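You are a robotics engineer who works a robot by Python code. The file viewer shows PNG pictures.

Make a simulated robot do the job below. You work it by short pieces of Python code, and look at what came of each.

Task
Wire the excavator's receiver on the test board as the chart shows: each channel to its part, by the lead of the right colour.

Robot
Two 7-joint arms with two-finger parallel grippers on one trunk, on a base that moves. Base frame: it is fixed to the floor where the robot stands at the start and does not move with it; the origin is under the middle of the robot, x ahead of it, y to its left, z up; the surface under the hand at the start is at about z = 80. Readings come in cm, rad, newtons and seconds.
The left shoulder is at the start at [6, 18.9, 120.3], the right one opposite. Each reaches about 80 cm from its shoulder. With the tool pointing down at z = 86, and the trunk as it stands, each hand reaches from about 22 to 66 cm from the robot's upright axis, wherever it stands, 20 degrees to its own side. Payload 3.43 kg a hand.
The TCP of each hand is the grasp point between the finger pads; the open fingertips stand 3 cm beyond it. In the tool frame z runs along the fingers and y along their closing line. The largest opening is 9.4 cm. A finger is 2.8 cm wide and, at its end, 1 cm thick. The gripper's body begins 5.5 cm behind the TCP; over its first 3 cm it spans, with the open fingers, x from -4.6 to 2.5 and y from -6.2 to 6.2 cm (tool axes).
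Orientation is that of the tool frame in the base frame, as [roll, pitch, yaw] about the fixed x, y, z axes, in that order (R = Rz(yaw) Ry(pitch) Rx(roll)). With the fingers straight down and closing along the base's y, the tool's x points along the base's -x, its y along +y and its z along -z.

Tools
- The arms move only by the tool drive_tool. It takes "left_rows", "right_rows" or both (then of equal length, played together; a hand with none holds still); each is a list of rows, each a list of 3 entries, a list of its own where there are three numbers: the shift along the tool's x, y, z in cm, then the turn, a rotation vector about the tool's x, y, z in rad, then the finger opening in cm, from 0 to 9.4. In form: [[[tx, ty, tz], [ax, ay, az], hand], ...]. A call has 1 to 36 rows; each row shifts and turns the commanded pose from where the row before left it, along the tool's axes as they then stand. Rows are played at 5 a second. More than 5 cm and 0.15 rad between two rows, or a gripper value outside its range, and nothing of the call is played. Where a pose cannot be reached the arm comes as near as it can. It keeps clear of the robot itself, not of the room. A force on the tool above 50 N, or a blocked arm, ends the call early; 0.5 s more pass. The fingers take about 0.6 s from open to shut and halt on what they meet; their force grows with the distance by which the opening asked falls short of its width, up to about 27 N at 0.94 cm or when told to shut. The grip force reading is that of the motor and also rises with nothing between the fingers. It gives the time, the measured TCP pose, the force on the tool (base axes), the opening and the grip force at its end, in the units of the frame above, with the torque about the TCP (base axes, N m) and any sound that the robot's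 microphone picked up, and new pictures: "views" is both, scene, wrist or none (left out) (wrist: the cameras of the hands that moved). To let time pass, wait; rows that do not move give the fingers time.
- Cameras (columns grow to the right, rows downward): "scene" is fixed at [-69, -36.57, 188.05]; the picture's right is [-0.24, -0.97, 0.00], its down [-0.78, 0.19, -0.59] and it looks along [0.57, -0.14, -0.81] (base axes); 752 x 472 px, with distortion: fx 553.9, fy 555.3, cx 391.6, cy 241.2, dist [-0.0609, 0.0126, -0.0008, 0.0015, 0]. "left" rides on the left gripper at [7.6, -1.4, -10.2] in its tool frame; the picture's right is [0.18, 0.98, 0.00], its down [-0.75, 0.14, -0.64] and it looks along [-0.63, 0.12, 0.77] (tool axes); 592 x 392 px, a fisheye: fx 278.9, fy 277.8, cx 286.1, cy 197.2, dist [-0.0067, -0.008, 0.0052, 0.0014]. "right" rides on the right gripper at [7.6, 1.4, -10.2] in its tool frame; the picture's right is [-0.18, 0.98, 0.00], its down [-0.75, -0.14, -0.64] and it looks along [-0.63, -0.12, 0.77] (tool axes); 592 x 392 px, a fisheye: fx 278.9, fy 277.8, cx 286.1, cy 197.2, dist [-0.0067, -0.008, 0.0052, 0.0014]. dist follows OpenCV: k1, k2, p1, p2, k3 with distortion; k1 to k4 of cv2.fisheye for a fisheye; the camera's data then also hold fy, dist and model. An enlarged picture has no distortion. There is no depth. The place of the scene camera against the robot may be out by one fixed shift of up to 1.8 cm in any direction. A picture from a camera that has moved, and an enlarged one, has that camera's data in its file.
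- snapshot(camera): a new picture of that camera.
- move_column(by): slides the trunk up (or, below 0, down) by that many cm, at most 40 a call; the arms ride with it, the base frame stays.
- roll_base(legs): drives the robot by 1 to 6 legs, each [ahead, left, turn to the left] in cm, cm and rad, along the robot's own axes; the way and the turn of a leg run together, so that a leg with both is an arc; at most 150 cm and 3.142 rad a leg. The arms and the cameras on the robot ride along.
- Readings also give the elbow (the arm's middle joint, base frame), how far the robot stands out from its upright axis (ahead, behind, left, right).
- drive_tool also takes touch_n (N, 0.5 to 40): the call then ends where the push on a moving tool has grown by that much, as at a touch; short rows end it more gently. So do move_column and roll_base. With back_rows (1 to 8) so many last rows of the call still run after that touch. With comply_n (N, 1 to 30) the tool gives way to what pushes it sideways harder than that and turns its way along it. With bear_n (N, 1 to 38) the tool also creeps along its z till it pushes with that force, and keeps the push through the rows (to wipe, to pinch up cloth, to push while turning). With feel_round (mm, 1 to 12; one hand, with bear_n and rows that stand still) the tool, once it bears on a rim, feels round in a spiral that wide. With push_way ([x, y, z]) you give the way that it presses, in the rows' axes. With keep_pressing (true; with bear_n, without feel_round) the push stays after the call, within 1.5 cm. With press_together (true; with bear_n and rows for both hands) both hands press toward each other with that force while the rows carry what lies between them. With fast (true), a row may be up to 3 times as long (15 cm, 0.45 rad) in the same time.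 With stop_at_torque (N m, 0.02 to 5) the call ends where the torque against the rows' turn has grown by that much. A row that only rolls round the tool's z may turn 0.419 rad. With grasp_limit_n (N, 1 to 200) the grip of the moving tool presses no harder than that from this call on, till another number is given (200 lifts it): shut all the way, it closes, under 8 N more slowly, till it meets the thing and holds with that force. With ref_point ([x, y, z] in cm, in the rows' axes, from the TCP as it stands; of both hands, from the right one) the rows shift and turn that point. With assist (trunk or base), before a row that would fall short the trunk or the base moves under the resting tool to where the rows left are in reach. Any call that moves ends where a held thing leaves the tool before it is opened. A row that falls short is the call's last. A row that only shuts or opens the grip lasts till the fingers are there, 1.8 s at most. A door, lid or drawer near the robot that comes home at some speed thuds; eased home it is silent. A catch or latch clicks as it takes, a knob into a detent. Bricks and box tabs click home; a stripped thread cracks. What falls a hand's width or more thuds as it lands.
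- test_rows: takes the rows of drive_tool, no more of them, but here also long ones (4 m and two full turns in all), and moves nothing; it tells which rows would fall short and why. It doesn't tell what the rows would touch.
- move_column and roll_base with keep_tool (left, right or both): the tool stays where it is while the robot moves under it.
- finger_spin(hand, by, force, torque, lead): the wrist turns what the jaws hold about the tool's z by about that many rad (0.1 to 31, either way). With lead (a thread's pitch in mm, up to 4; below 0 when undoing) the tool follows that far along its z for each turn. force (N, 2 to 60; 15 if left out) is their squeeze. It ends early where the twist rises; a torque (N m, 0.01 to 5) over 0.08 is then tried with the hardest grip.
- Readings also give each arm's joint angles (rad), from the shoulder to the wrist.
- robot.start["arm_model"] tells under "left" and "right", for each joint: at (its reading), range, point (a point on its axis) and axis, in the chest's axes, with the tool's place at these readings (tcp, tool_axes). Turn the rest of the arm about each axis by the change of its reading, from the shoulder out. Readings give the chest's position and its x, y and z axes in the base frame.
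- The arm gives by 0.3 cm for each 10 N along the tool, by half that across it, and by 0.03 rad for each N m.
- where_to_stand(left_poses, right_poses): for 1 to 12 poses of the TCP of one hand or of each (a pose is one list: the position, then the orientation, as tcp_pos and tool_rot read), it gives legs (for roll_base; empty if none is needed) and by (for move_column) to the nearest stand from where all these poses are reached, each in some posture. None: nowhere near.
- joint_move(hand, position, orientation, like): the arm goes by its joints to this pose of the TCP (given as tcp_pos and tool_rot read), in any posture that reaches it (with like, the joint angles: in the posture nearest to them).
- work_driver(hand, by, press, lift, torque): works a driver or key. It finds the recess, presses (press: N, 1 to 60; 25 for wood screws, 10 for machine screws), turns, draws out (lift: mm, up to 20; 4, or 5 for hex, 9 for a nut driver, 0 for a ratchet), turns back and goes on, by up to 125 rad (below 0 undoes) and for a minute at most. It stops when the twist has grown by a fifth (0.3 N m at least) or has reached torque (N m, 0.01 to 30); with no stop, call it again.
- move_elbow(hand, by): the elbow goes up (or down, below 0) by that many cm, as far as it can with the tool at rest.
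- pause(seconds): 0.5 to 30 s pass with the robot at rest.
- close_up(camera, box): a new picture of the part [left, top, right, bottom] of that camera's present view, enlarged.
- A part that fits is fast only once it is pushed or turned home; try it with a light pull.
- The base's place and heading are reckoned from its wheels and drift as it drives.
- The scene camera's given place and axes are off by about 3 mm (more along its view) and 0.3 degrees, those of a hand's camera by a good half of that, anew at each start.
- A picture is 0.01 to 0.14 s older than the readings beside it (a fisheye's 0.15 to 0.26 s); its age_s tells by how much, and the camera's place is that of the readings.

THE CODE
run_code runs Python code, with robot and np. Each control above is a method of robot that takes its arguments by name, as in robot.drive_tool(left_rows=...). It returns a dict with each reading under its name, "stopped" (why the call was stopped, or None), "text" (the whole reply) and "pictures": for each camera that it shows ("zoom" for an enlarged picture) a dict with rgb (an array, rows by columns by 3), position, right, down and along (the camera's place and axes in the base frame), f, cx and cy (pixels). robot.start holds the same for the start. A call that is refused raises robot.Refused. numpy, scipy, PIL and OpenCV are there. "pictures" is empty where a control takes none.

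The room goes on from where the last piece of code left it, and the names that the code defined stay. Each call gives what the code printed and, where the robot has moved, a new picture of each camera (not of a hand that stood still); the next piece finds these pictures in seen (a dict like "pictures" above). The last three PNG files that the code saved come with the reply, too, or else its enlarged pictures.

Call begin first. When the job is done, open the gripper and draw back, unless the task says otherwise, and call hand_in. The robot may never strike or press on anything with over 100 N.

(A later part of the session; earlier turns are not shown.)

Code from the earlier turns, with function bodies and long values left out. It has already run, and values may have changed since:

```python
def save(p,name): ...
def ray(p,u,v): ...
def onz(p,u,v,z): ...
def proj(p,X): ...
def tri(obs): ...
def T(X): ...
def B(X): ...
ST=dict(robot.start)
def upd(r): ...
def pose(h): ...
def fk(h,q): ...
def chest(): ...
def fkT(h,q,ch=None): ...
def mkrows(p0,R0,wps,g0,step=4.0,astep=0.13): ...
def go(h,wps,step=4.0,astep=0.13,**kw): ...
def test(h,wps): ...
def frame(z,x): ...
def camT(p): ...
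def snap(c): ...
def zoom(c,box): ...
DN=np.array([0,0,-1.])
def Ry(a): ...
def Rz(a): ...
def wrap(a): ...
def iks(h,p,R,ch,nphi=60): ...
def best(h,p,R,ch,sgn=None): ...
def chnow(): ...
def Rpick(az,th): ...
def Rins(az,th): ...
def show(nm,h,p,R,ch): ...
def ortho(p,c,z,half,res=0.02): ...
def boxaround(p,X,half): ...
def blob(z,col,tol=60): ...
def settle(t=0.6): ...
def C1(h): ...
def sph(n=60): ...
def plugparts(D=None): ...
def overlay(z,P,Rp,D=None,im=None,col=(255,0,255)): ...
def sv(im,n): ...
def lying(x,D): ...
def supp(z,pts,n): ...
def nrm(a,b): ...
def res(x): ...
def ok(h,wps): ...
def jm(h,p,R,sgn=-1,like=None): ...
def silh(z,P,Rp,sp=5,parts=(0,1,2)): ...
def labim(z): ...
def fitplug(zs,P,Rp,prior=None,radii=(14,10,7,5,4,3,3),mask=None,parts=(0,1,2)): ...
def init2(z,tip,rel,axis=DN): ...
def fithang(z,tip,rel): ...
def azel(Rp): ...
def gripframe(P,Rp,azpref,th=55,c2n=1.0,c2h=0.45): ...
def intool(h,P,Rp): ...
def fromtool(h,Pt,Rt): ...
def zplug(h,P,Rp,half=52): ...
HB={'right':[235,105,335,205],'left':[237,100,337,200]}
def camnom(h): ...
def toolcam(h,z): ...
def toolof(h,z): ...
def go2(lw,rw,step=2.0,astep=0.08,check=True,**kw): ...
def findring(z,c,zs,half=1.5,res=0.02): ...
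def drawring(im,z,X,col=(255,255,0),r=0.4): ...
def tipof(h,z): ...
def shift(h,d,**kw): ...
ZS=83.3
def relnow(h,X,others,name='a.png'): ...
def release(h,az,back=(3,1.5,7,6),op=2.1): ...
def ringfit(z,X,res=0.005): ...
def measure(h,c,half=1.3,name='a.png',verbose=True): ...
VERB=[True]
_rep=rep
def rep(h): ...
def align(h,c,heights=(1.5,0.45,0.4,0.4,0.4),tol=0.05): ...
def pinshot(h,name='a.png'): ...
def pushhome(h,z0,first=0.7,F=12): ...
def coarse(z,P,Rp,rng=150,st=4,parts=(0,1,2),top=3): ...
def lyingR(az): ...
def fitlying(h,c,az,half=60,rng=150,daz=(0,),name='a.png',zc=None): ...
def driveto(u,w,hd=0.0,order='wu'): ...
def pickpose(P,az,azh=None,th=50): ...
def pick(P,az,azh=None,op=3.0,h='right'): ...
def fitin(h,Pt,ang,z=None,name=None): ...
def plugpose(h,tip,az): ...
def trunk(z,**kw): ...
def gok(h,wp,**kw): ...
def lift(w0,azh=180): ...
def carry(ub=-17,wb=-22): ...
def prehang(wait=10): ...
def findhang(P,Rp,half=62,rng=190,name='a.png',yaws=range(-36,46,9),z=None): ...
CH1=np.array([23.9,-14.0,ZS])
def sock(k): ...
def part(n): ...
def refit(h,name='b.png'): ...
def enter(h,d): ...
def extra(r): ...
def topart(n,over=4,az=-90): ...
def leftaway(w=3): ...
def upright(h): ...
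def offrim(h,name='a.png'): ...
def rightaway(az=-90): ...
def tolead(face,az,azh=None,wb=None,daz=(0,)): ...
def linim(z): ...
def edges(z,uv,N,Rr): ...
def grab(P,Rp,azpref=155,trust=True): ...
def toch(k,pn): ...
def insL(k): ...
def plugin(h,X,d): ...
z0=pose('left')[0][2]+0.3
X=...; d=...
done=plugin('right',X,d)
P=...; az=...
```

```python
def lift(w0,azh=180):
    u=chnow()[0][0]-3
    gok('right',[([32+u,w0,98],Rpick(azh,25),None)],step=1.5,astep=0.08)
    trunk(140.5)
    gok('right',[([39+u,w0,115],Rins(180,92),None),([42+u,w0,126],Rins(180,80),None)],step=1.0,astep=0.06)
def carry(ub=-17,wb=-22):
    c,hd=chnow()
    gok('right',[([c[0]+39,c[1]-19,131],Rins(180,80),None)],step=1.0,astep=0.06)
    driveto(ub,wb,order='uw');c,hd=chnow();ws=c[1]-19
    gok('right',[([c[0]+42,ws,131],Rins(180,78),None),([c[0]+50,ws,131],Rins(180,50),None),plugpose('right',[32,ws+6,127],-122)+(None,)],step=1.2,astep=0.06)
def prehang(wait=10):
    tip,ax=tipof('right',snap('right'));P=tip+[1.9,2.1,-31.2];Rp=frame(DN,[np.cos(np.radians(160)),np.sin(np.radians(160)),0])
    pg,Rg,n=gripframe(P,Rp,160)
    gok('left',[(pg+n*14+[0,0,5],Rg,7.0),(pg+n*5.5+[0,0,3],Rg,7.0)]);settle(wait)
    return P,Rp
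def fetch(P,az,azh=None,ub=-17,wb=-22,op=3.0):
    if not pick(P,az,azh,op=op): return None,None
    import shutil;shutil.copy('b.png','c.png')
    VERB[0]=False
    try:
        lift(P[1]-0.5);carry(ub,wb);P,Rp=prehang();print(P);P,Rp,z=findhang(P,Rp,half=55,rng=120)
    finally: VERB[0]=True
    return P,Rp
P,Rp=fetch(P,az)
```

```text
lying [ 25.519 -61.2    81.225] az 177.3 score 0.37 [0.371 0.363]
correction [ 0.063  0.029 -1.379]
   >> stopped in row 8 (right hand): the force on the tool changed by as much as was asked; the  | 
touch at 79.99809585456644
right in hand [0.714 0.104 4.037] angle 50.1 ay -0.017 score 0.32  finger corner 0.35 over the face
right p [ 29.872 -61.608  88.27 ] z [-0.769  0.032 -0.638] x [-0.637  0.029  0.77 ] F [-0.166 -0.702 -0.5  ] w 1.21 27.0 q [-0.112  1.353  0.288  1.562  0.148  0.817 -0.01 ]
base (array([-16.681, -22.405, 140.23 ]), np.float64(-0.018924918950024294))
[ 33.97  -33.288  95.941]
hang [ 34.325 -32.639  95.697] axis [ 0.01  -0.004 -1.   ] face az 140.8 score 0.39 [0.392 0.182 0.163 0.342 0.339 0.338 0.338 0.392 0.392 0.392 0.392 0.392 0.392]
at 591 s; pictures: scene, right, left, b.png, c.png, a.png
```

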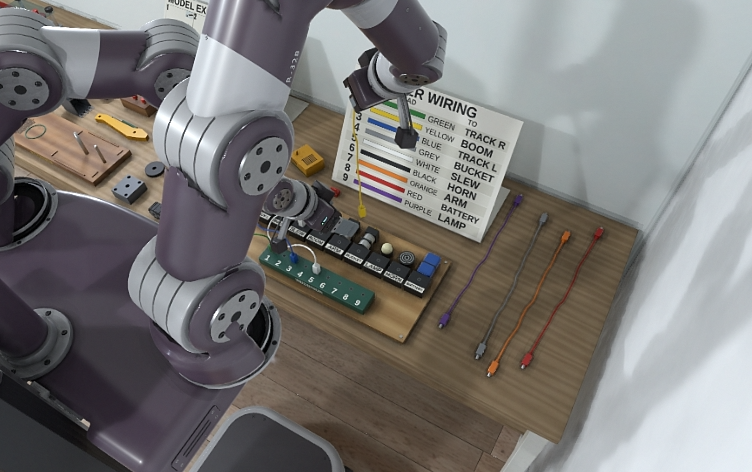

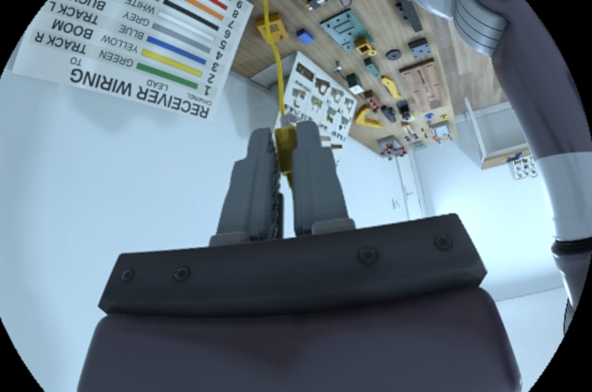

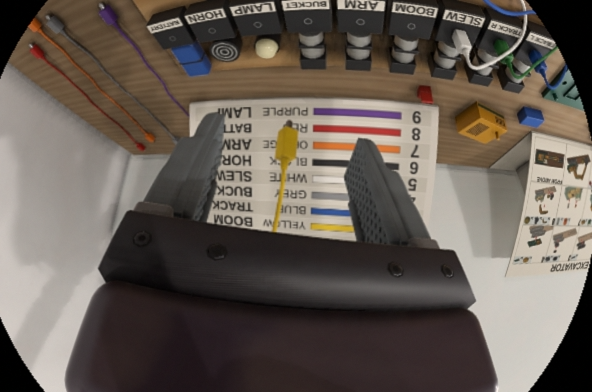

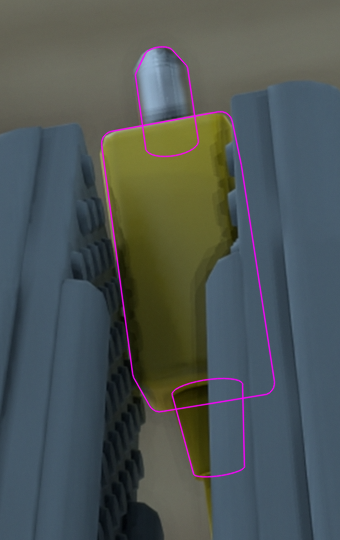

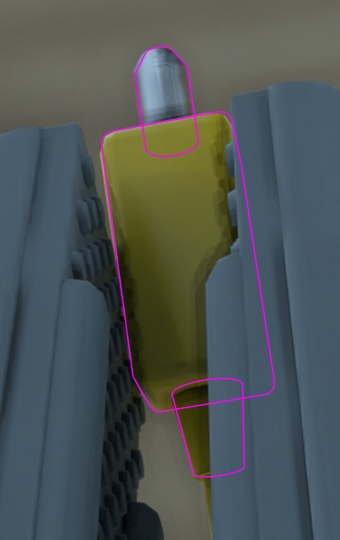

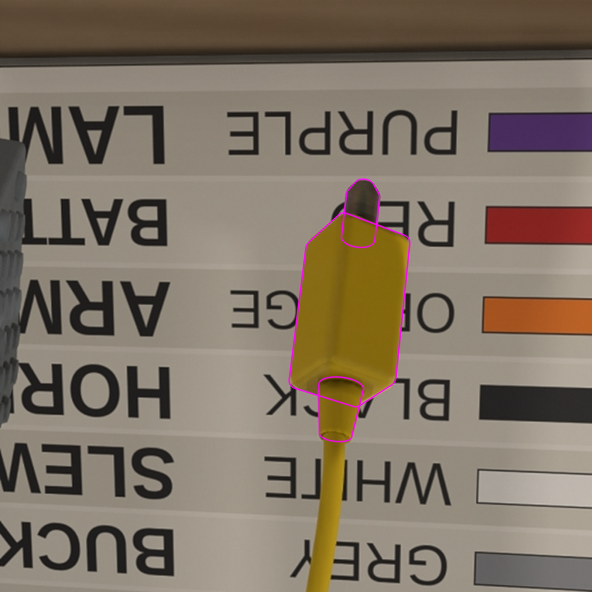

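```python
def toch(k,pn,wr=None):
    VERB[0]=False
    try:
        trunk(129.5,keep_tool='left');s=sock(k);c=part(pn);wr=(s[1]+c[1])/2 if wr is None else wr
        if not go2([plugpose('left',[s[0]-3.5,s[1],ZS+11],180)],[plugpose('right',[33,wr,113],-120)]): raise RuntimeError('go2')
        if not go2([plugpose('left',s+[-3.5,0,3.3],180)],[plugpose('right',[34,wr+1,105],-100)]): raise RuntimeError('go2')
        settle(1);refit('left','c.png');upright('left')
        X,d,good=measure('left',s)
        if not good: return False
        CH1[:2]+=(X-s)[:2]
        shift('left',[0,d[1],d[2]+1.4],step=0.8,touch_n=4);r=shift('left',[d[0]-0.2,0,0],step=0.5,touch_n=3);settle(0.5)
        if r['stopped']: return False
        return align('left',X,heights=(0.5,0.4,0.4,0.4,0.4))
    finally: VERB[0]=True
if grab(P,Rp): 
    res_=toch(2,'BOOM');print(res_)
```

```text
between fingers axis [-0.026  0.012 -1.   ] face az 137.1 score 0.38 correction [-0.031 -0.042  0.089]
left p [ 32.926 -31.701  99.42 ] z [ 0.453 -0.362 -0.814] x [-0.633  0.512 -0.58 ] F [0.005 0.141 0.9  ] w 1.2 27.2 q [-0.522  1.061  0.728  1.072 -0.23  -0.344  0.103]
left in hand [1.003 0.091 3.806] angle 54.3 ay -0.005 score 0.38  finger corner 0.42 over the face
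left in hand [1.015 0.092 3.792] angle 54.7 ay -0.003 score 0.38  finger corner 0.42 over the face
  socket [ 24.334 -17.178  83.332] s 0.51 k 0.997 e 0.003 axis [ 0.008  0.002 -1.   ] d [ 3.686  0.061 -3.242] 
  socket [ 24.384 -17.36   83.3  ] s 0.46 k 1.003 e 0.003 axis [ 0.008  0.001 -1.   ] d [ 0.316 -0.026 -1.554] 
  socket [ 24.455 -17.263  83.181] s 0.48 k 1.013 e 0.003 axis [ 0.008  0.001 -1.   ] d [ 0.068 -0.001 -0.489] 
  socket [ 24.435 -17.313  83.163] s 0.47 k 1.002 e 0.002 axis [ 0.008  0.002 -1.   ] d [ 0.064  0.066 -0.403] 
  socket [ 24.53  -17.276  83.184] s 0.50 k 0.998 e 0.003 axis [ 0.007  0.001 -1.   ] d [ 0.011 -0.003 -0.408] 
(array([ 24.53 , -17.276,  83.184]), array([ 0.011, -0.003, -0.408]), np.True_)
at 611 s; pictures: scene, right, left, b.png, c.png, a.png
```

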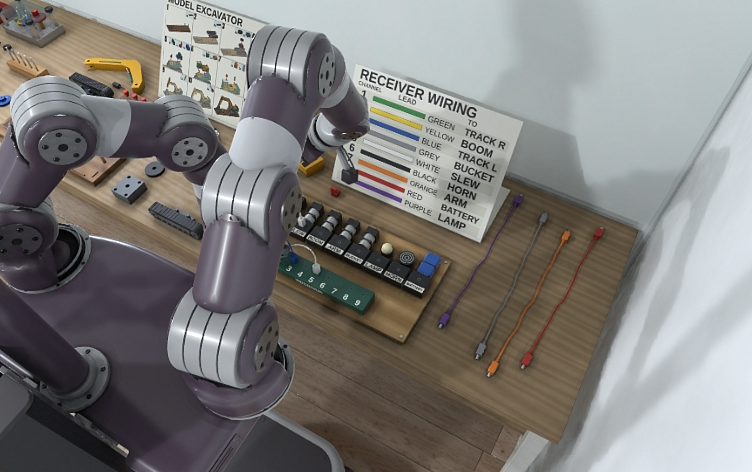

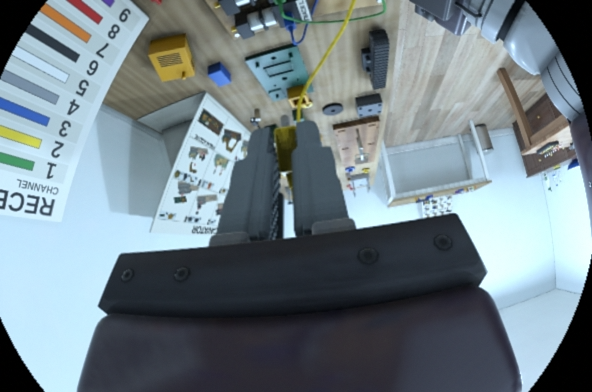

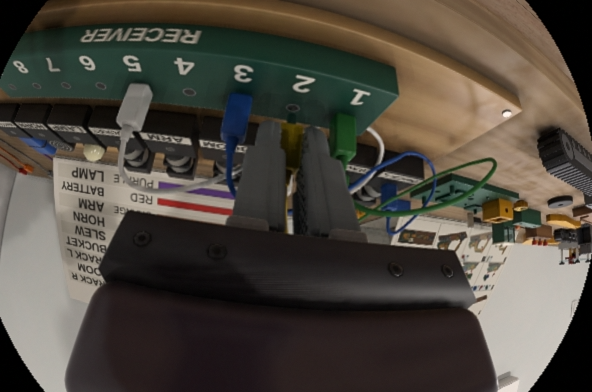

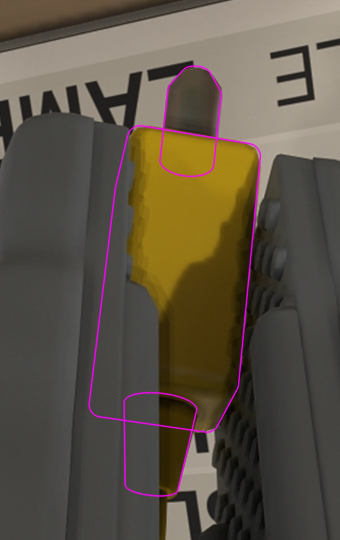

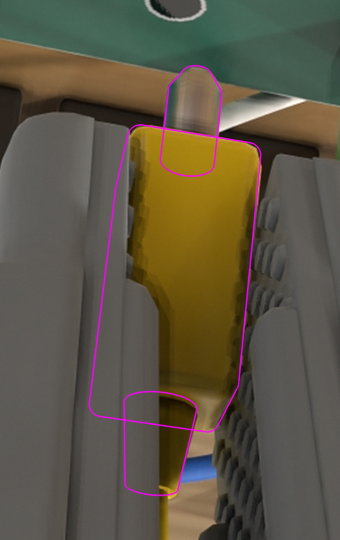

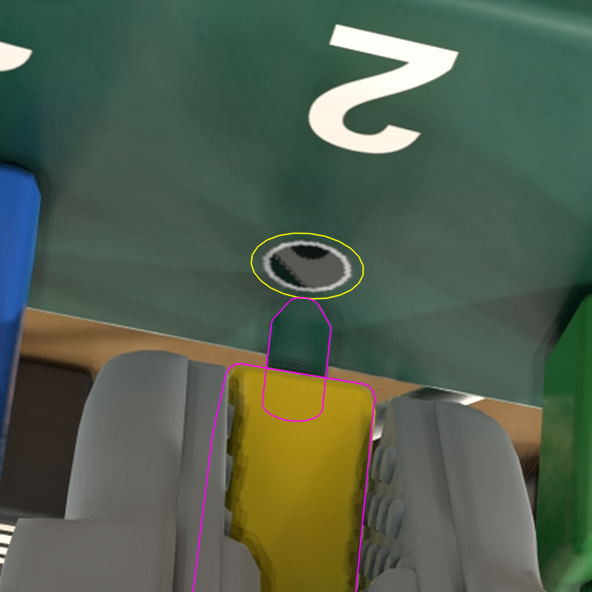

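```python
import inspect
def plugin(h,X,d):
    VERB[0]=False
    try:
        z0,dep=enter(h,d);inside=dep>0.3
        for i in range(4):
            if inside: break
            d=offrim(h);f=T(ST[h+'_force']);R=pose(h)[1];fw=R[:,2]*[1,1,0];fw/=np.linalg.norm(fw);al=d@fw;sd=np.linalg.norm(d-fw*al)
            if dep>0.18 and al>0.25 and sd<0.12: inside=True;break
            if np.hypot(*d[:2])>0.5: return False
            if np.hypot(*f[:2])>1.8: lat=np.clip(f[:2]*0.02,-0.08,0.08);dn=0.7
            elif np.hypot(*d[:2])>0.2 and dep<0.1: shift(h,[0,0,0.2]);lat=d[:2];dn=0.9
            else: lat=d[:2]*(dep<0.1);dn=0.7
            shift(h,[lat[0],lat[1],0]);shift(h,[0,0,-dn],step=0.1,touch_n=5.5);settle(0.5)
            dep=z0-pose(h)[0][2];print('depth %.2f'%dep,T(ST[h+'_force']));inside=dep>0.3
        if not inside: pinshot(h,'b.png');return False
        pushhome(h,z0,0.75);pinshot(h,'b.png');return z0-pose(h)[0][2]>0.75
    finally: VERB[0]=True
def leftaway(w=3):
    VERB[0]=False
    try:
        z=release('left',180,back=(3,0.8,5,6),op=1.9);save(z,'b.png')
        p,R=pose('left')
        gok('left',[([18.5,p[1],101],Rins(180,64),None),([17.5,w,103],Rins(185,66),9.4)])
    finally: VERB[0]=True
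def thenpart(pn,**kw):
    leftaway();VERB[0]=False;topart(pn,**kw);upright('right')
    return align('right',part(pn)+[0.2,-0.7,0.15])
X,d,good=res_
if plugin('left',X,d): res_=thenpart('BOOM');print(res_[2])
```

```text
>> stopped in row 10 (left hand): the force on the tool changed by as much as was asked; the  | 
depth 0.36 [-3.306 -3.493  0.   ]
   >>  | heard: snap
  depth 0.82 F [-4.012 -1.416  7.6  ]
  depth 1.03 F [-2.316 -1.476  7.1  ]
  depth 1.07 F [-3.056 -0.389 10.7  ]
  depth 1.07 F [-3.553 -0.442 14.4  ]
right in hand [0.771 0.143 3.905] angle 49.5 ay 0.000 score 0.37  finger corner 0.28 over the face
  socket [ 33.728 -21.936  83.435] s 0.44 k 1.001 e 0.003 axis [ 0.002 -0.002 -1.   ] d [ 0.102 -0.    -3.425] 
  socket [ 33.716 -21.88   83.398] s 0.45 k 1.004 e 0.004 axis [ 0.001 -0.001 -1.   ] d [-0.001 -0.026 -1.544] 
  socket [ 33.762 -21.858  83.435] s 0.45 k 0.995 e 0.003 axis [ 0.002 -0.004 -1.   ] d [ 0.094  0.058 -0.486] 
  socket [ 33.764 -21.854  83.335] s 0.60 k 1.013 e 0.003 axis [ 0.004 -0.002 -1.   ] d [-0.004  0.03  -0.394] 
True
at 641 s; pictures: scene, right, left, b.png, c.png, a.png
```

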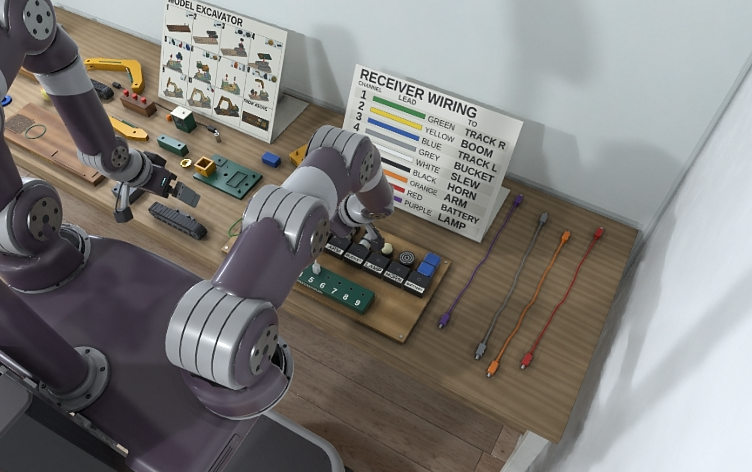

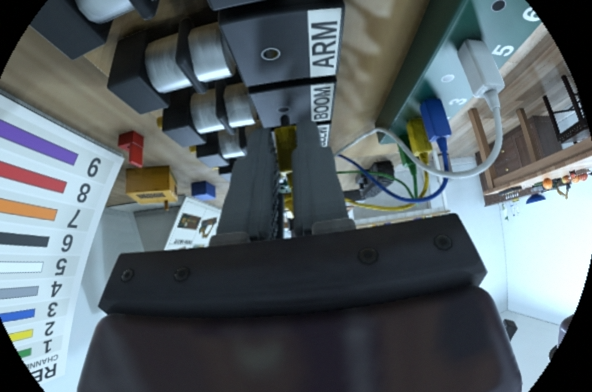

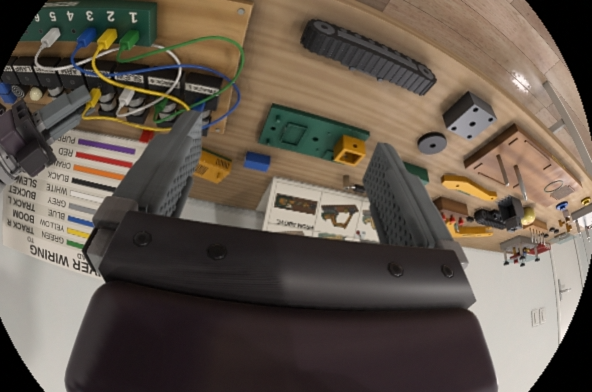

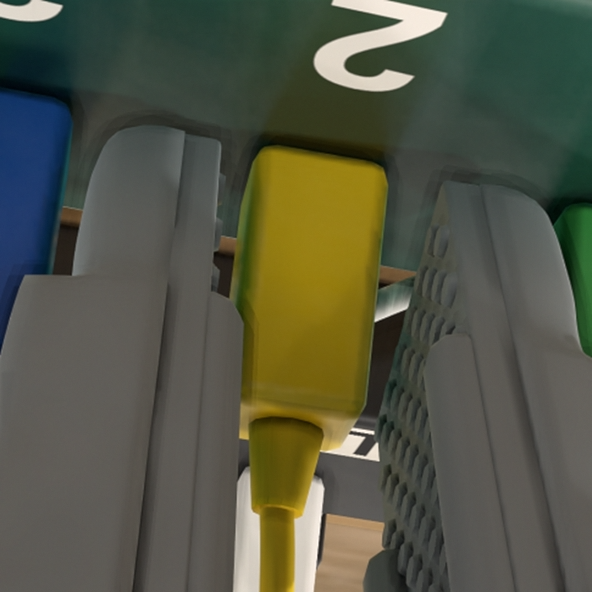

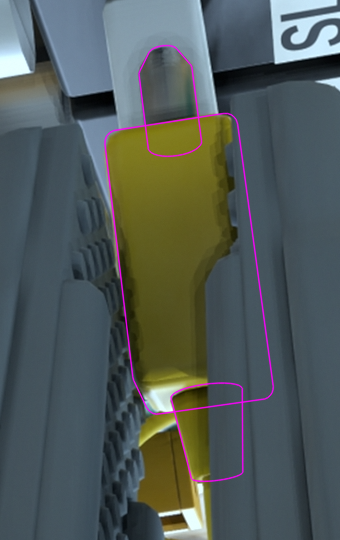

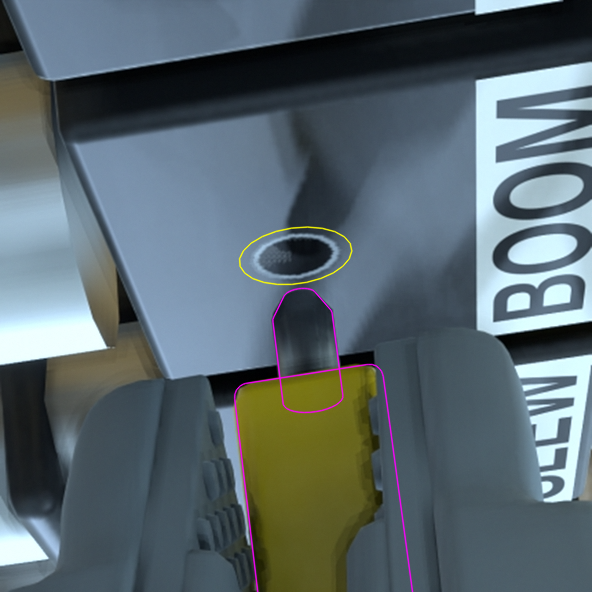

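```python
X,d,good=res_
done=plugin('right',X,d);print(done)
if done:
    rightaway()
    P,az,z=tolead([21.1,-69.0],177,180,daz=(-5,5))
```

```text
>> stopped in row 8 (right hand): the force on the tool changed by as much as was asked; the  | 
depth -0.14 [-1.449 -2.992  0.3  ]
  rim offset [0.04 0.4 ] [0.047 0.451] s 0.25 r 0.383 e 0.007
   >> stopped in row 6 (right hand): the force on the tool changed by as much as was asked; the  | 
depth 0.13 [ 0.54  -2.778 -1.4  ]
  rim offset [0.12 0.08] [ 0.259 -0.025] s 0.18 r 0.476 e 0.023
   >> stopped in row 4 (right hand): the force on the tool changed by as much as was asked; the  | 
depth 0.16 [-0.224 -0.346 -1.6  ]
  rim offset [0.14 0.14] [0.298 0.055] s 0.18 r 0.466 e 0.014
   >> stopped in row 4 (right hand): the force on the tool changed by as much as was asked; the  | 
depth 0.16 [-1.422  1.819  0.3  ]
  rim offset [0.14 0.16] [0.304 0.064] s 0.18 r 0.467 e 0.018
   >> stopped in row 3 (right hand): the force on the tool changed by as much as was asked; the  | 
depth 0.16 [-0.901  0.527 -0.1  ]
False
at 654 s; pictures: scene, right, a.png, b.png
```

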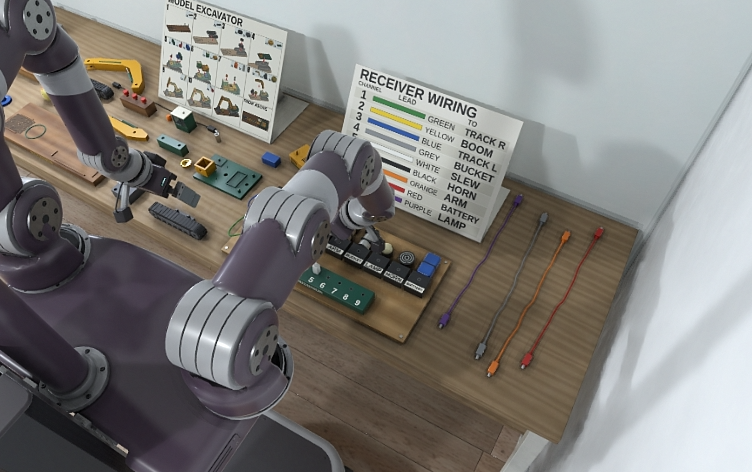

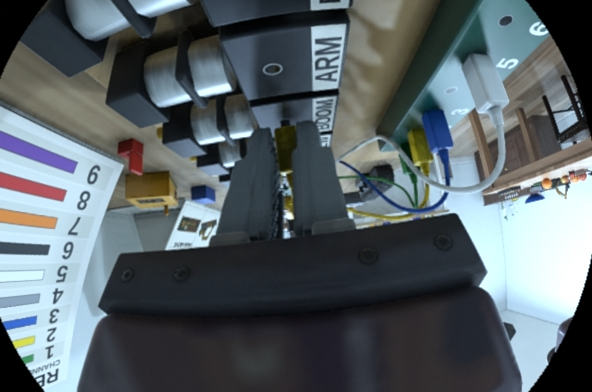

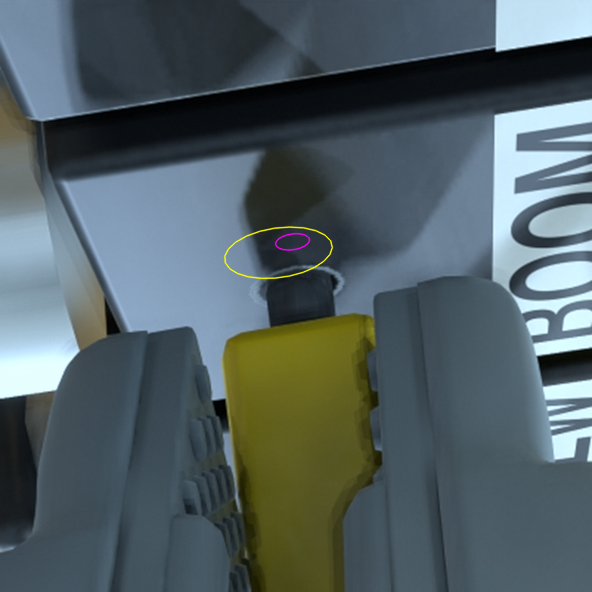

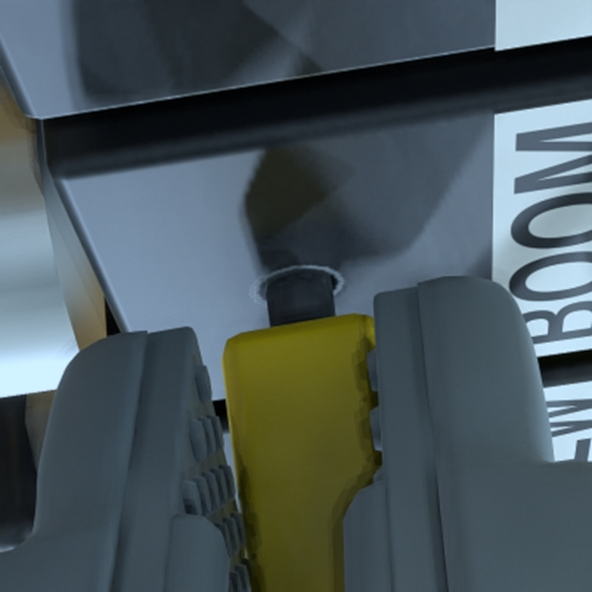

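```python
def offrim(h,name='a.png'):
    z=zoom(h,[HB[h][0]+10,HB[h][1]-20,HB[h][2]-10,HB[h][3]-40]);tip,ax=tipof(h,z)
    fw=(tip-z['position'])*[1,1,0];dist=np.linalg.norm(fw);fw/=dist
    X,s=findring(z,tip+fw*0.5,tip[2],1.0);d=X-tip;al=d@fw;sd=np.linalg.norm(d-al*fw);dv=al*(z['position'][2]-tip[2])/(dist+al)
    print('  ring at',d[:2],'s %.2f side %.2f, as depth %.2f'%(s,sd,dv))
    im=z['rgb'].copy();drawring(im,z,X,r=0.48)
    if name: sv(im,name)
    return d,sd,dv
def plugin(h,X,d):
    VERB[0]=False
    try:
        z0,dep=enter(h,d);inside=False
        for i in range(5):
            d,sd,dv=offrim(h);f=T(ST[h+'_force'])
            if (dv>0.25 and sd<0.12) or dep>0.42: inside=True;break
            if np.hypot(*d[:2])>0.7: return False
            if np.hypot(*f[:2])>1.8: lat=np.clip(f[:2]*0.02,-0.08,0.08);dn=0.7
            elif np.hypot(*d[:2])>0.2 and dep<0.1: shift(h,[0,0,0.2]);lat=d[:2];dn=0.9
            else: lat=d[:2]*(dep<0.1);dn=0.7
            shift(h,[lat[0],lat[1],0]);shift(h,[0,0,-dn],step=0.1,touch_n=5.5);settle(0.5)
            dep=z0-pose(h)[0][2];print('depth %.2f'%dep,T(ST[h+'_force']))
        if not inside: return False
        if dv>0.25: z0=pose(h)[0][2]+dv
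        pushhome(h,z0,0.75);pinshot(h,'b.png');return z0-pose(h)[0][2]>0.75
    finally: VERB[0]=True
d,sd,dv=offrim('right');z0=pose('right')[0][2]+dv
pushhome('right',z0,0.75)
if z0-pose('right')[0][2]>0.8:
    rightaway()
    P,az,z=tolead([21.1,-69.0],177,180,daz=(-5,5))
```

```text
ring at [0.056 0.819] s 0.21 side 0.00, as depth 0.39
   >>  | heard: snap
  depth 0.91 F [-1.759  0.274  7.6  ]
  depth 0.95 F [-1.871  1.127  9.   ]
  depth 0.91 F [-1.53   0.761 11.9  ]
  depth 0.92 F [-2.768 -0.257 17.3  ]
base (array([  3.572, -49.886, 129.58 ]), np.float64(-0.0050625905702125435))
right p [ 24.945 -68.773  91.1  ] z [-0.768  0.003 -0.641] x [-0.641 -0.001  0.768] F [0.356 0.058 0.1  ] w 4.47 0.0 q [-0.007  1.325  0.147  1.813  0.005  0.73  -0.003]
lying [ 20.638 -69.061  81.187] az 174.6 score 0.40 [0.395 0.389 0.395 0.209]
at 678 s; pictures: scene, right, left, c.png, b.png, a.png
```

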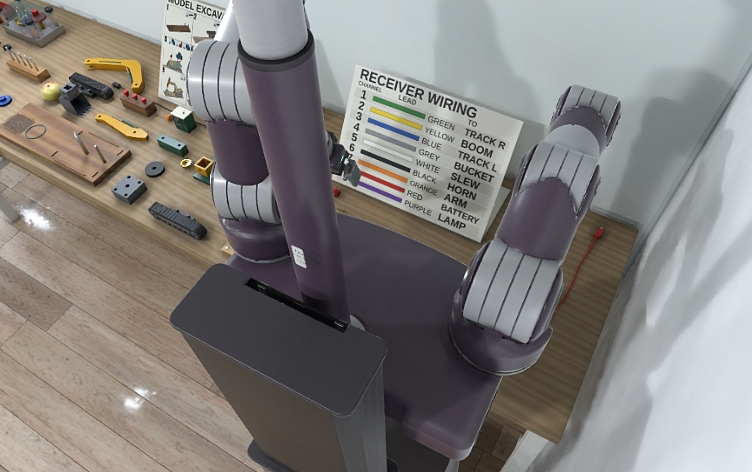

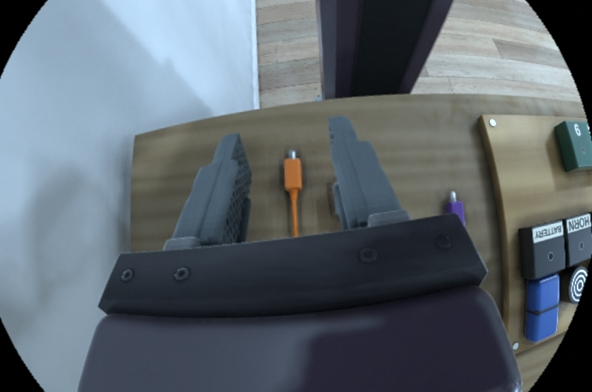

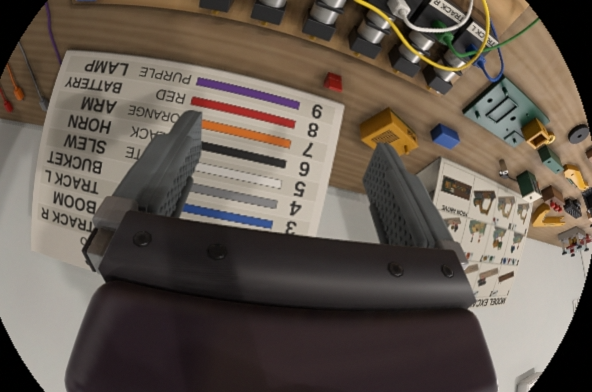

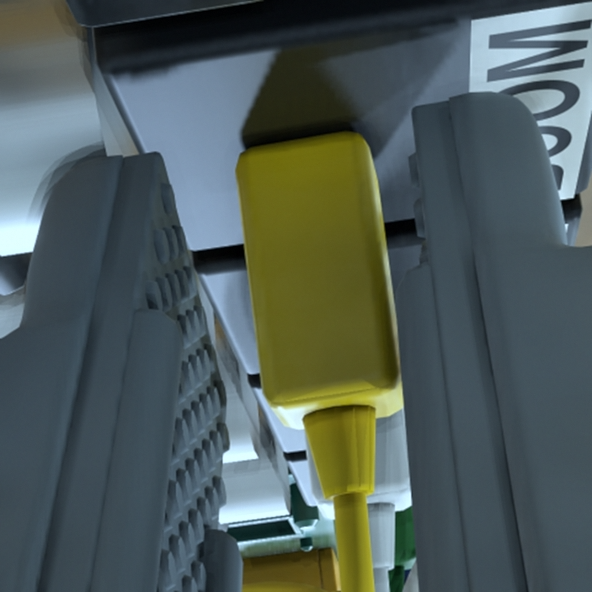

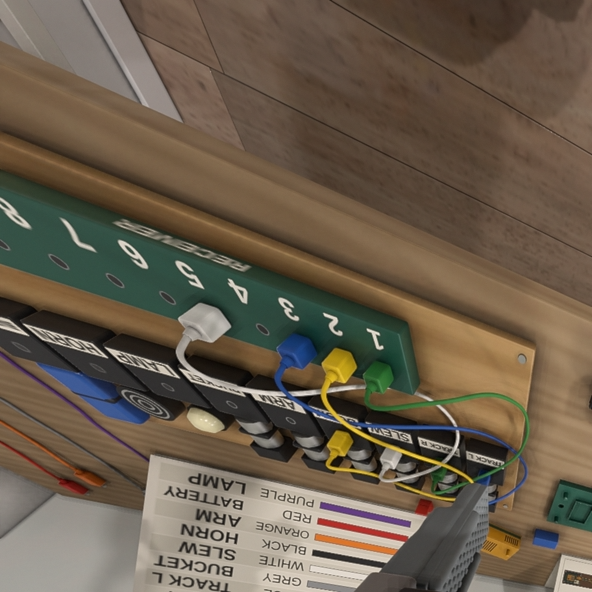

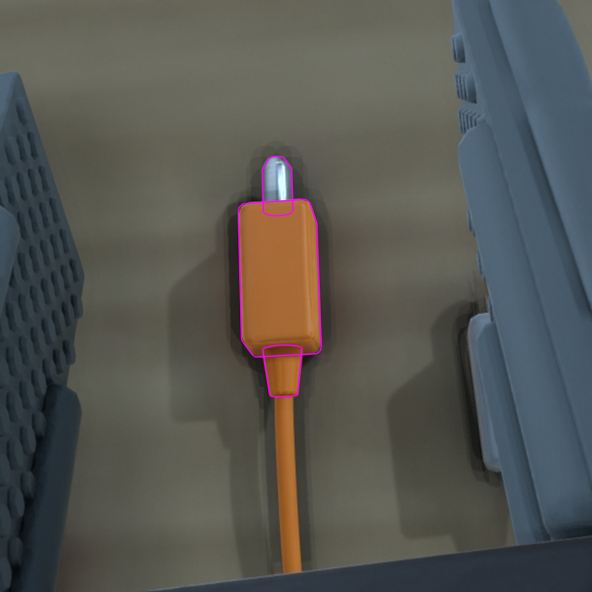

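```python
def fetch(P,az,azh=None,ub=-17,wb=-22,op=3.0):
    if not pick(P,az,azh,op=op): return None,None
    VERB[0]=False
    try:
        lift(P[1]-0.5);carry(ub,wb);P,Rp=prehang();print(P);P,Rp,z=findhang(P,Rp,half=55,rng=120)
    finally: VERB[0]=True
    return P,Rp
P,Rp=fetch(P,az,wb=-28)
```

```text
lying [ 20.607 -69.053  81.241] az 174.4 score 0.37 [0.372 0.36 ]
correction [ 0.273  0.158 -1.327]
   >> stopped in row 8 (right hand): the force on the tool changed by as much as was asked; the  | 
touch at 79.99386171111009
right in hand [0.796 0.135 4.041] angle 50.0 ay 0.003 score 0.35  finger corner 0.41 over the face
right p [ 25.07  -69.436  88.06 ] z [-0.759  0.067 -0.647] x [-0.644  0.059  0.762] F [-0.717 -0.258  0.   ] w 1.19 26.9 q [ 0.061  1.407  0.166  1.707  0.026  0.728 -0.003]
base (array([-16.46 , -28.024, 140.5  ]), np.float64(-0.010297040258531056))
[ 33.96  -39.358  95.856]
hang [ 32.54  -39.384  95.861] axis [-0.055 -0.011 -0.998] face az 147.2 score 0.39 [0.394 0.204 0.211 0.308 0.313 0.311 0.308 0.394 0.394 0.394 0.394 0.394 0.305]
at 728 s; pictures: scene, right, left, b.png, a.png
```

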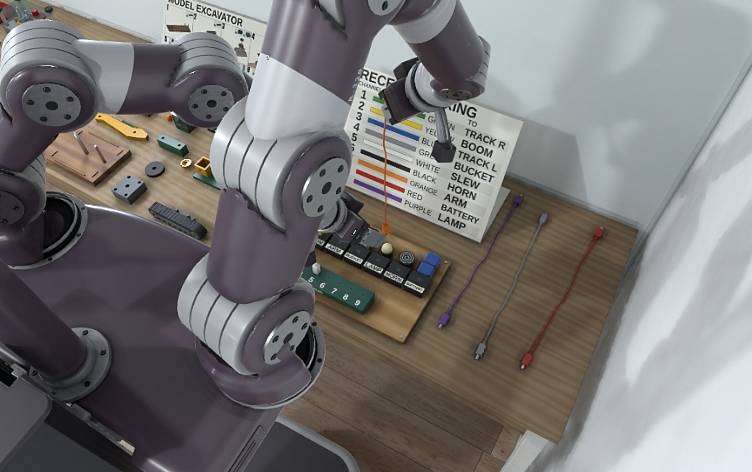

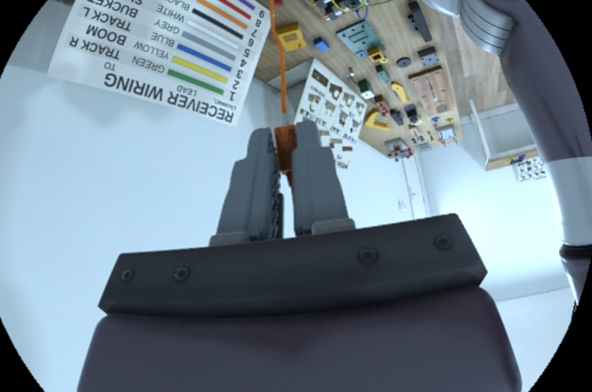

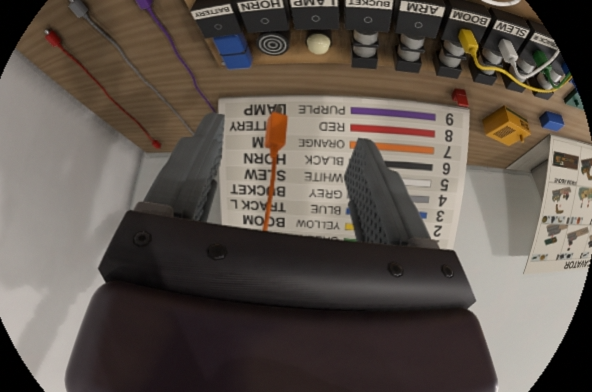

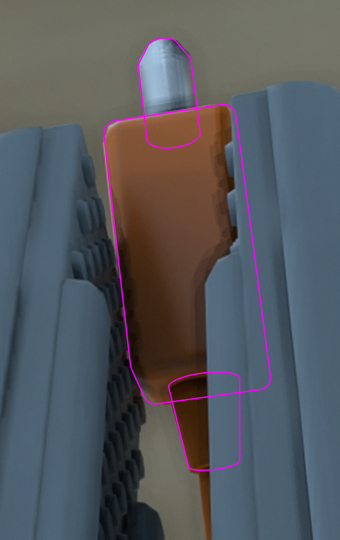

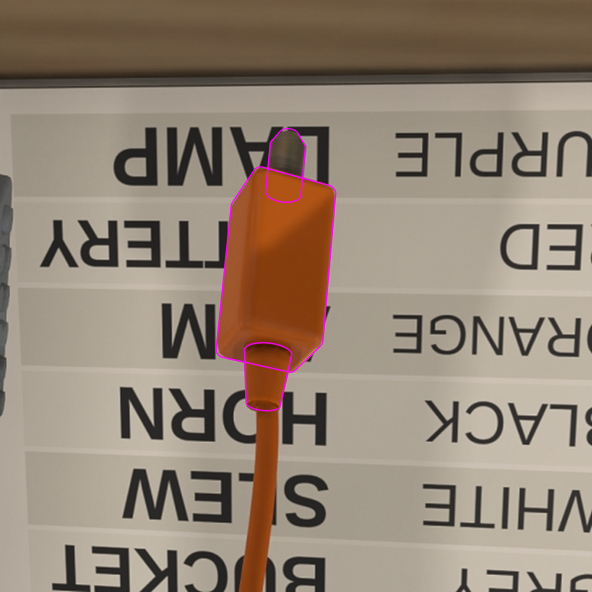

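```python
if grab(P,Rp): 
    res_=toch(7,'ARM',wr=-30);print(res_)
```

```text
between fingers axis [ 0.024 -0.02  -1.   ] face az 150.3 score 0.30 correction [-0.779  0.719  0.561]
at 731 s; pictures: scene, left, a.png
```

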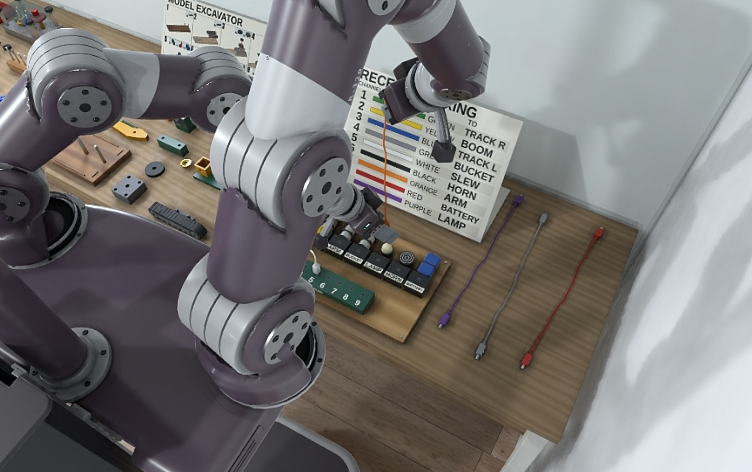

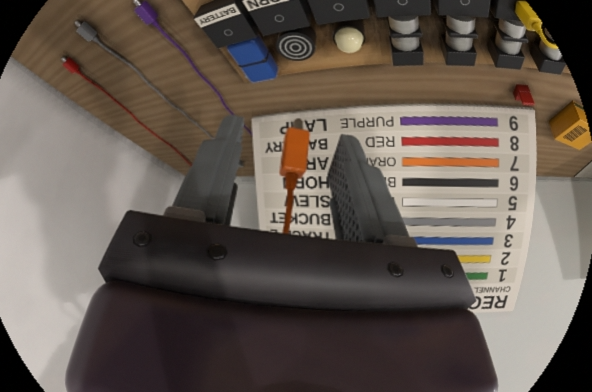

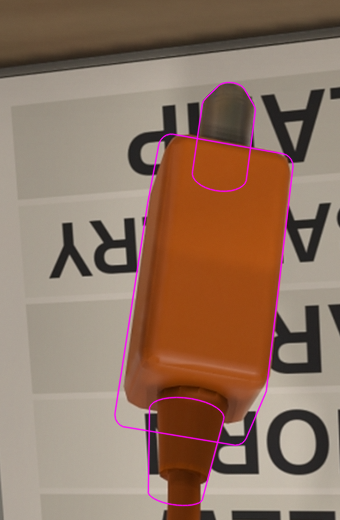

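```python
settle(6)
P,Rp,z=findhang(P,Rp,half=52,rng=80,yaws=(-10,-5,0,5,10))
settle(0.7)
P,Rp,z=findhang(P,Rp,half=52,rng=80,yaws=(-10,-5,0,5,10))
print(gripframe(P,Rp,155,c2h=0.45)[0]-toolof('left',z)[0])
```

```text
hang [ 32.995 -39.125  95.743] axis [-0.015 -0.016 -1.   ] face az 146.1 score 0.38 [0.38  0.254 0.284 0.332 0.38  0.38  0.38  0.38 ]
hang [ 32.991 -39.12   95.745] axis [-0.015 -0.016 -1.   ] face az 146.1 score 0.38 [0.381 0.256 0.303 0.332 0.381 0.381 0.381 0.382]
[0.215 0.427 0.029]
at 737 s; pictures: scene, a.png
```

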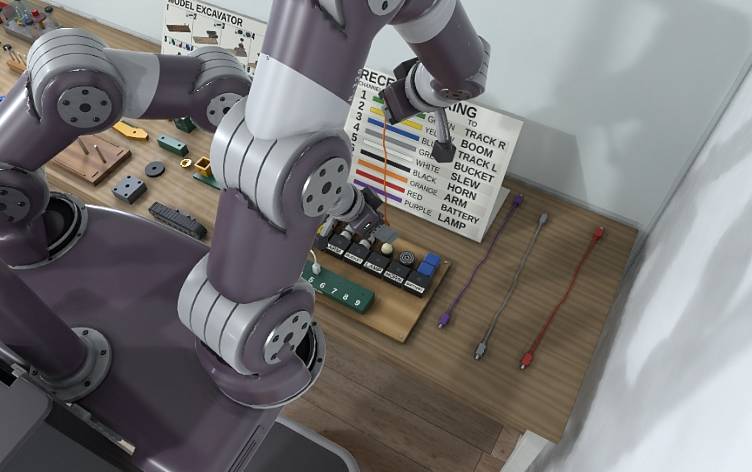

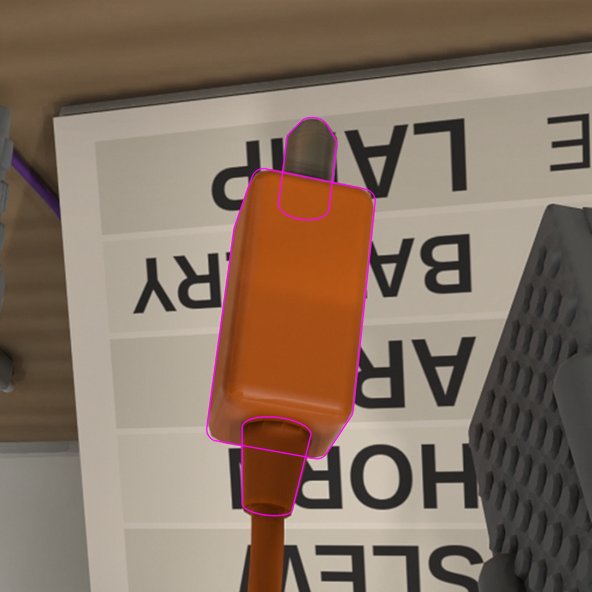

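```python
def grab(P,Rp,azpref=155,trust=True,back=5):
    VERB[0]=False
    try:
        pg,Rg,n=gripframe(P,Rp,azpref,c2h=0.45)
        gok('left',([(pg+n*back,Rg,5.0)] if back else [])+[(pg,Rg,5.0)],step=1.5);settle(1)
        z=zplug('left',P,Rp);pr=lambda P,R:R[:2,2]/0.02
        out=[fitplug(z,P0,Rp@Rz(a),prior=pr) for P0 in (P,coarse(z,P,Rp,48,top=1)[0][0]) for a in(-0.1,0,0.1)]
        P2,Rp2,sc,_=max(out,key=lambda o:o[2]);sv(overlay(z,P2,Rp2)[40:560,130:470],'a.png')
        d=gripframe(P2,Rp2,azpref,c2h=0.45)[0]-toolof('left',z)[0];print('between fingers',azel(Rp2),'score %.2f'%sc,'correction',d)
        if trust:
            if np.linalg.norm(d)>0.8: return False
            if np.linalg.norm(d)>0.25: shift('left',d*0.7);settle(0.5)
        go('left',[(None,None,1.9),(None,None,None),(None,None,0.0)]);settle(0.5)
        _rep('left')
        if not 1.1<ST['left_gripper_width']<1.3: return False
        fitin('left',[0.95,0.09,3.9],55);return True
    finally: VERB[0]=True
prehang.__defaults__=(20,)
if grab(P,Rp,back=0): 
    res_=toch(7,'ARM',wr=-30);print(res_)
```

```text
between fingers axis [-0.028 -0.011 -1.   ] face az 145.6 score 0.37 correction [ 0.241  0.144 -0.048]
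left p [ 31.8   -38.193  99.44 ] z [ 0.463 -0.332 -0.822] x [-0.691  0.445 -0.57 ] F [-0.015 -0.424  0.3  ] w 1.18 27.1 q [-0.583  1.011  0.81   1.028 -0.052 -0.314  0.066]
left in hand [0.803 0.093 3.938] angle 53.3 ay -0.003 score 0.36  finger corner 0.39 over the face
left in hand [0.91  0.07  3.675] angle 55.3 ay 0.007 score 0.37  finger corner 0.28 over the face
  socket [ 23.65  -32.321  83.387] s 0.49 k 0.993 e 0.003 axis [ 0.002 -0.003 -1.   ] d [ 3.525  0.045 -3.5  ] 
  socket [ 23.727 -32.367  83.227] s 0.49 k 1.016 e 0.003 axis [ 0.003 -0.001 -1.   ] d [ 0.249 -0.068 -1.521] 
  socket [ 23.826 -32.248  83.161] s 0.60 k 1.007 e 0.003 axis [-0.    -0.002 -1.   ] d [ 0.176 -0.05  -0.515] 
  socket [ 23.762 -32.218  83.102] s 0.67 k 1.007 e 0.003 axis [ 0.    -0.003 -1.   ] d [-0.004 -0.031 -0.432] 
(array([ 23.762, -32.218,  83.102]), array([-0.004, -0.031, -0.432]), np.True_)
at 756 s; pictures: scene, right, left, c.png, a.png
```

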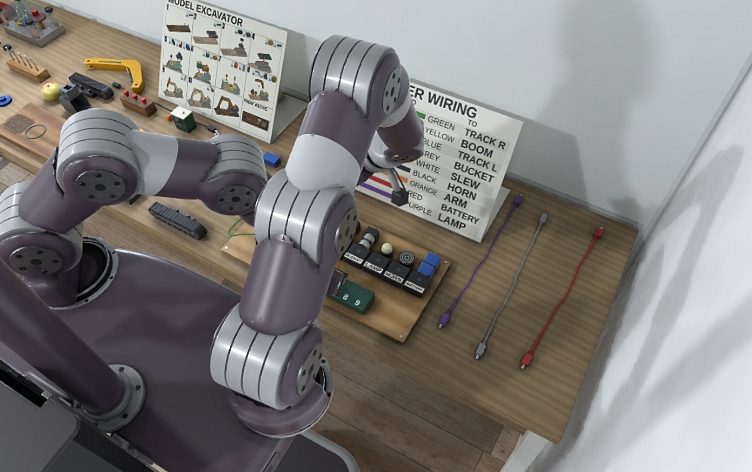

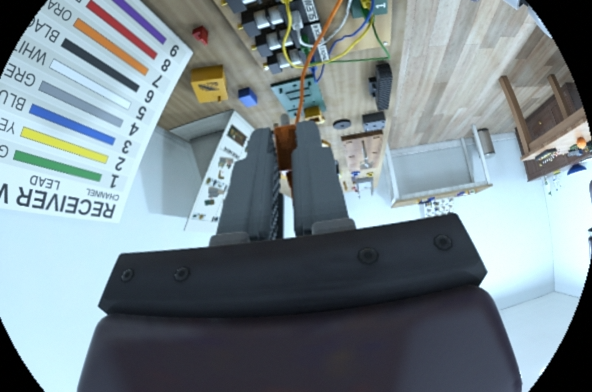

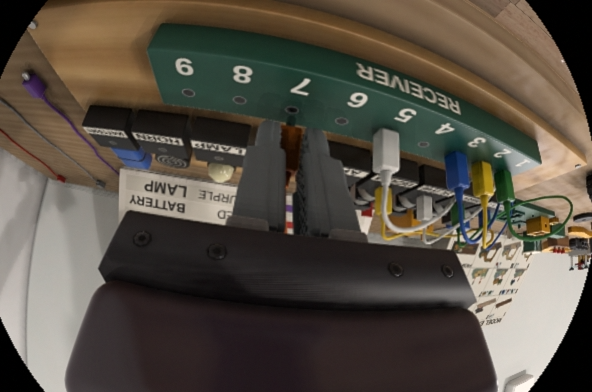

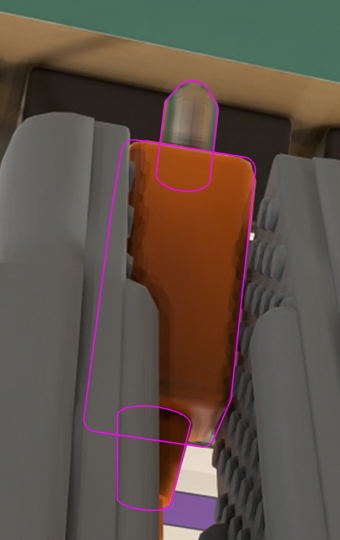

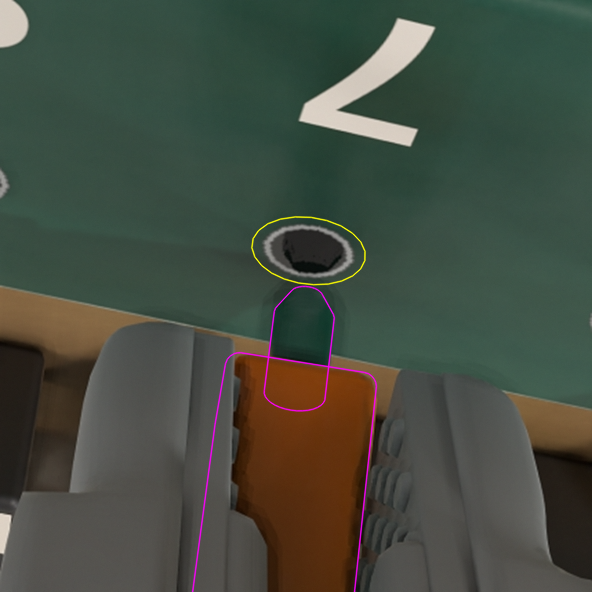

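```python
refit('left','c.png')
X,d,good=align('left',res_[0],heights=(0.45,0.4,0.4,0.4))
if good and plugin('left',X,d): res_=thenpart('ARM');print(res_[2])
```

```text
left in hand [0.799 0.096 3.927] angle 54.3 ay 0.001 score 0.36  finger corner 0.40 over the face
  socket [ 23.766 -32.219  83.096] s 0.67 k 1.001 e 0.003 axis [-0.018 -0.009 -1.   ] d [-0.217 -0.052 -0.294] 
  socket [ 23.724 -32.305  83.225] s 0.59 k 0.986 e 0.003 axis [-0.017 -0.008 -1.   ] d [-0.015  0.057 -0.384] 
  socket [ 23.729 -32.305  83.219] s 0.58 k 1.001 e 0.003 axis [-0.017 -0.008 -1.   ] d [-0.01   0.056 -0.391] 
  socket [ 23.737 -32.383  83.219] s 0.52 k 1.000 e 0.002 axis [-0.016 -0.009 -1.   ] d [-0.085  0.024 -0.479] 
  socket [ 23.759 -32.328  83.227] s 0.54 k 0.999 e 0.003 axis [-0.016 -0.008 -1.   ] d [ 0.019 -0.044 -0.393] 
   >> stopped in row 6 (left hand): the force on the tool changed by as much as was asked; the c | 
depth -0.00 [-2.833 -2.094 -0.7  ]
  ring at [0.237 0.032] s 0.28 side 0.01, as depth 0.15
   >> stopped in row 5 (left hand): the force on the tool changed by as much as was asked; the c | 
depth 0.10 [ 0.039 -0.921 -0.3  ]
  ring at [0.417 0.054] s 0.28 side 0.01, as depth 0.26
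   >>  | heard: snap
  depth 0.82 F [-4.576  0.655  5.5  ]
  depth 0.93 F [-4.576  0.655  7.6  ]
  depth 0.94 F [-5.376  0.046 10.7  ]
  depth 0.96 F [-2.943  0.81  13.6  ]
right in hand [0.849 0.15  3.912] angle 49.8 ay -0.003 score 0.39  finger corner 0.34 over the face
  socket [ 33.632 -27.292  83.426] s 0.49 k 1.002 e 0.002 axis [ 0.007 -0.004 -1.   ] d [ 0.154  0.033 -3.399] 
  socket [ 33.428 -27.1    83.484] s 0.44 k 0.994 e 0.003 axis [ 0.005 -0.002 -1.   ] d [ 0.094 -0.016 -1.576] 
  socket [ 33.472 -27.196  83.307] s 0.44 k 1.023 e 0.004 axis [ 0.005 -0.004 -1.   ] d [-0.002  0.117 -0.398] 
  socket [ 33.446 -27.106  83.403] s 0.52 k 0.988 e 0.002 axis [ 0.006 -0.002 -1.   ] d [-0.022  0.1   -0.299] 
  socket [ 33.612 -27.161  83.385] s 0.41 k 1.002 e 0.004 axis [ 0.007 -0.002 -1.   ] d [ 0.034 -0.066 -0.438] 
  socket [ 33.489 -27.19   83.437] s 0.48 k 0.993 e 0.004 axis [ 0.006 -0.003 -1.   ] d [ 0.022 -0.047 -0.362] 
True
at 794 s; pictures: scene, right, left, b.png, c.png, a.png
```

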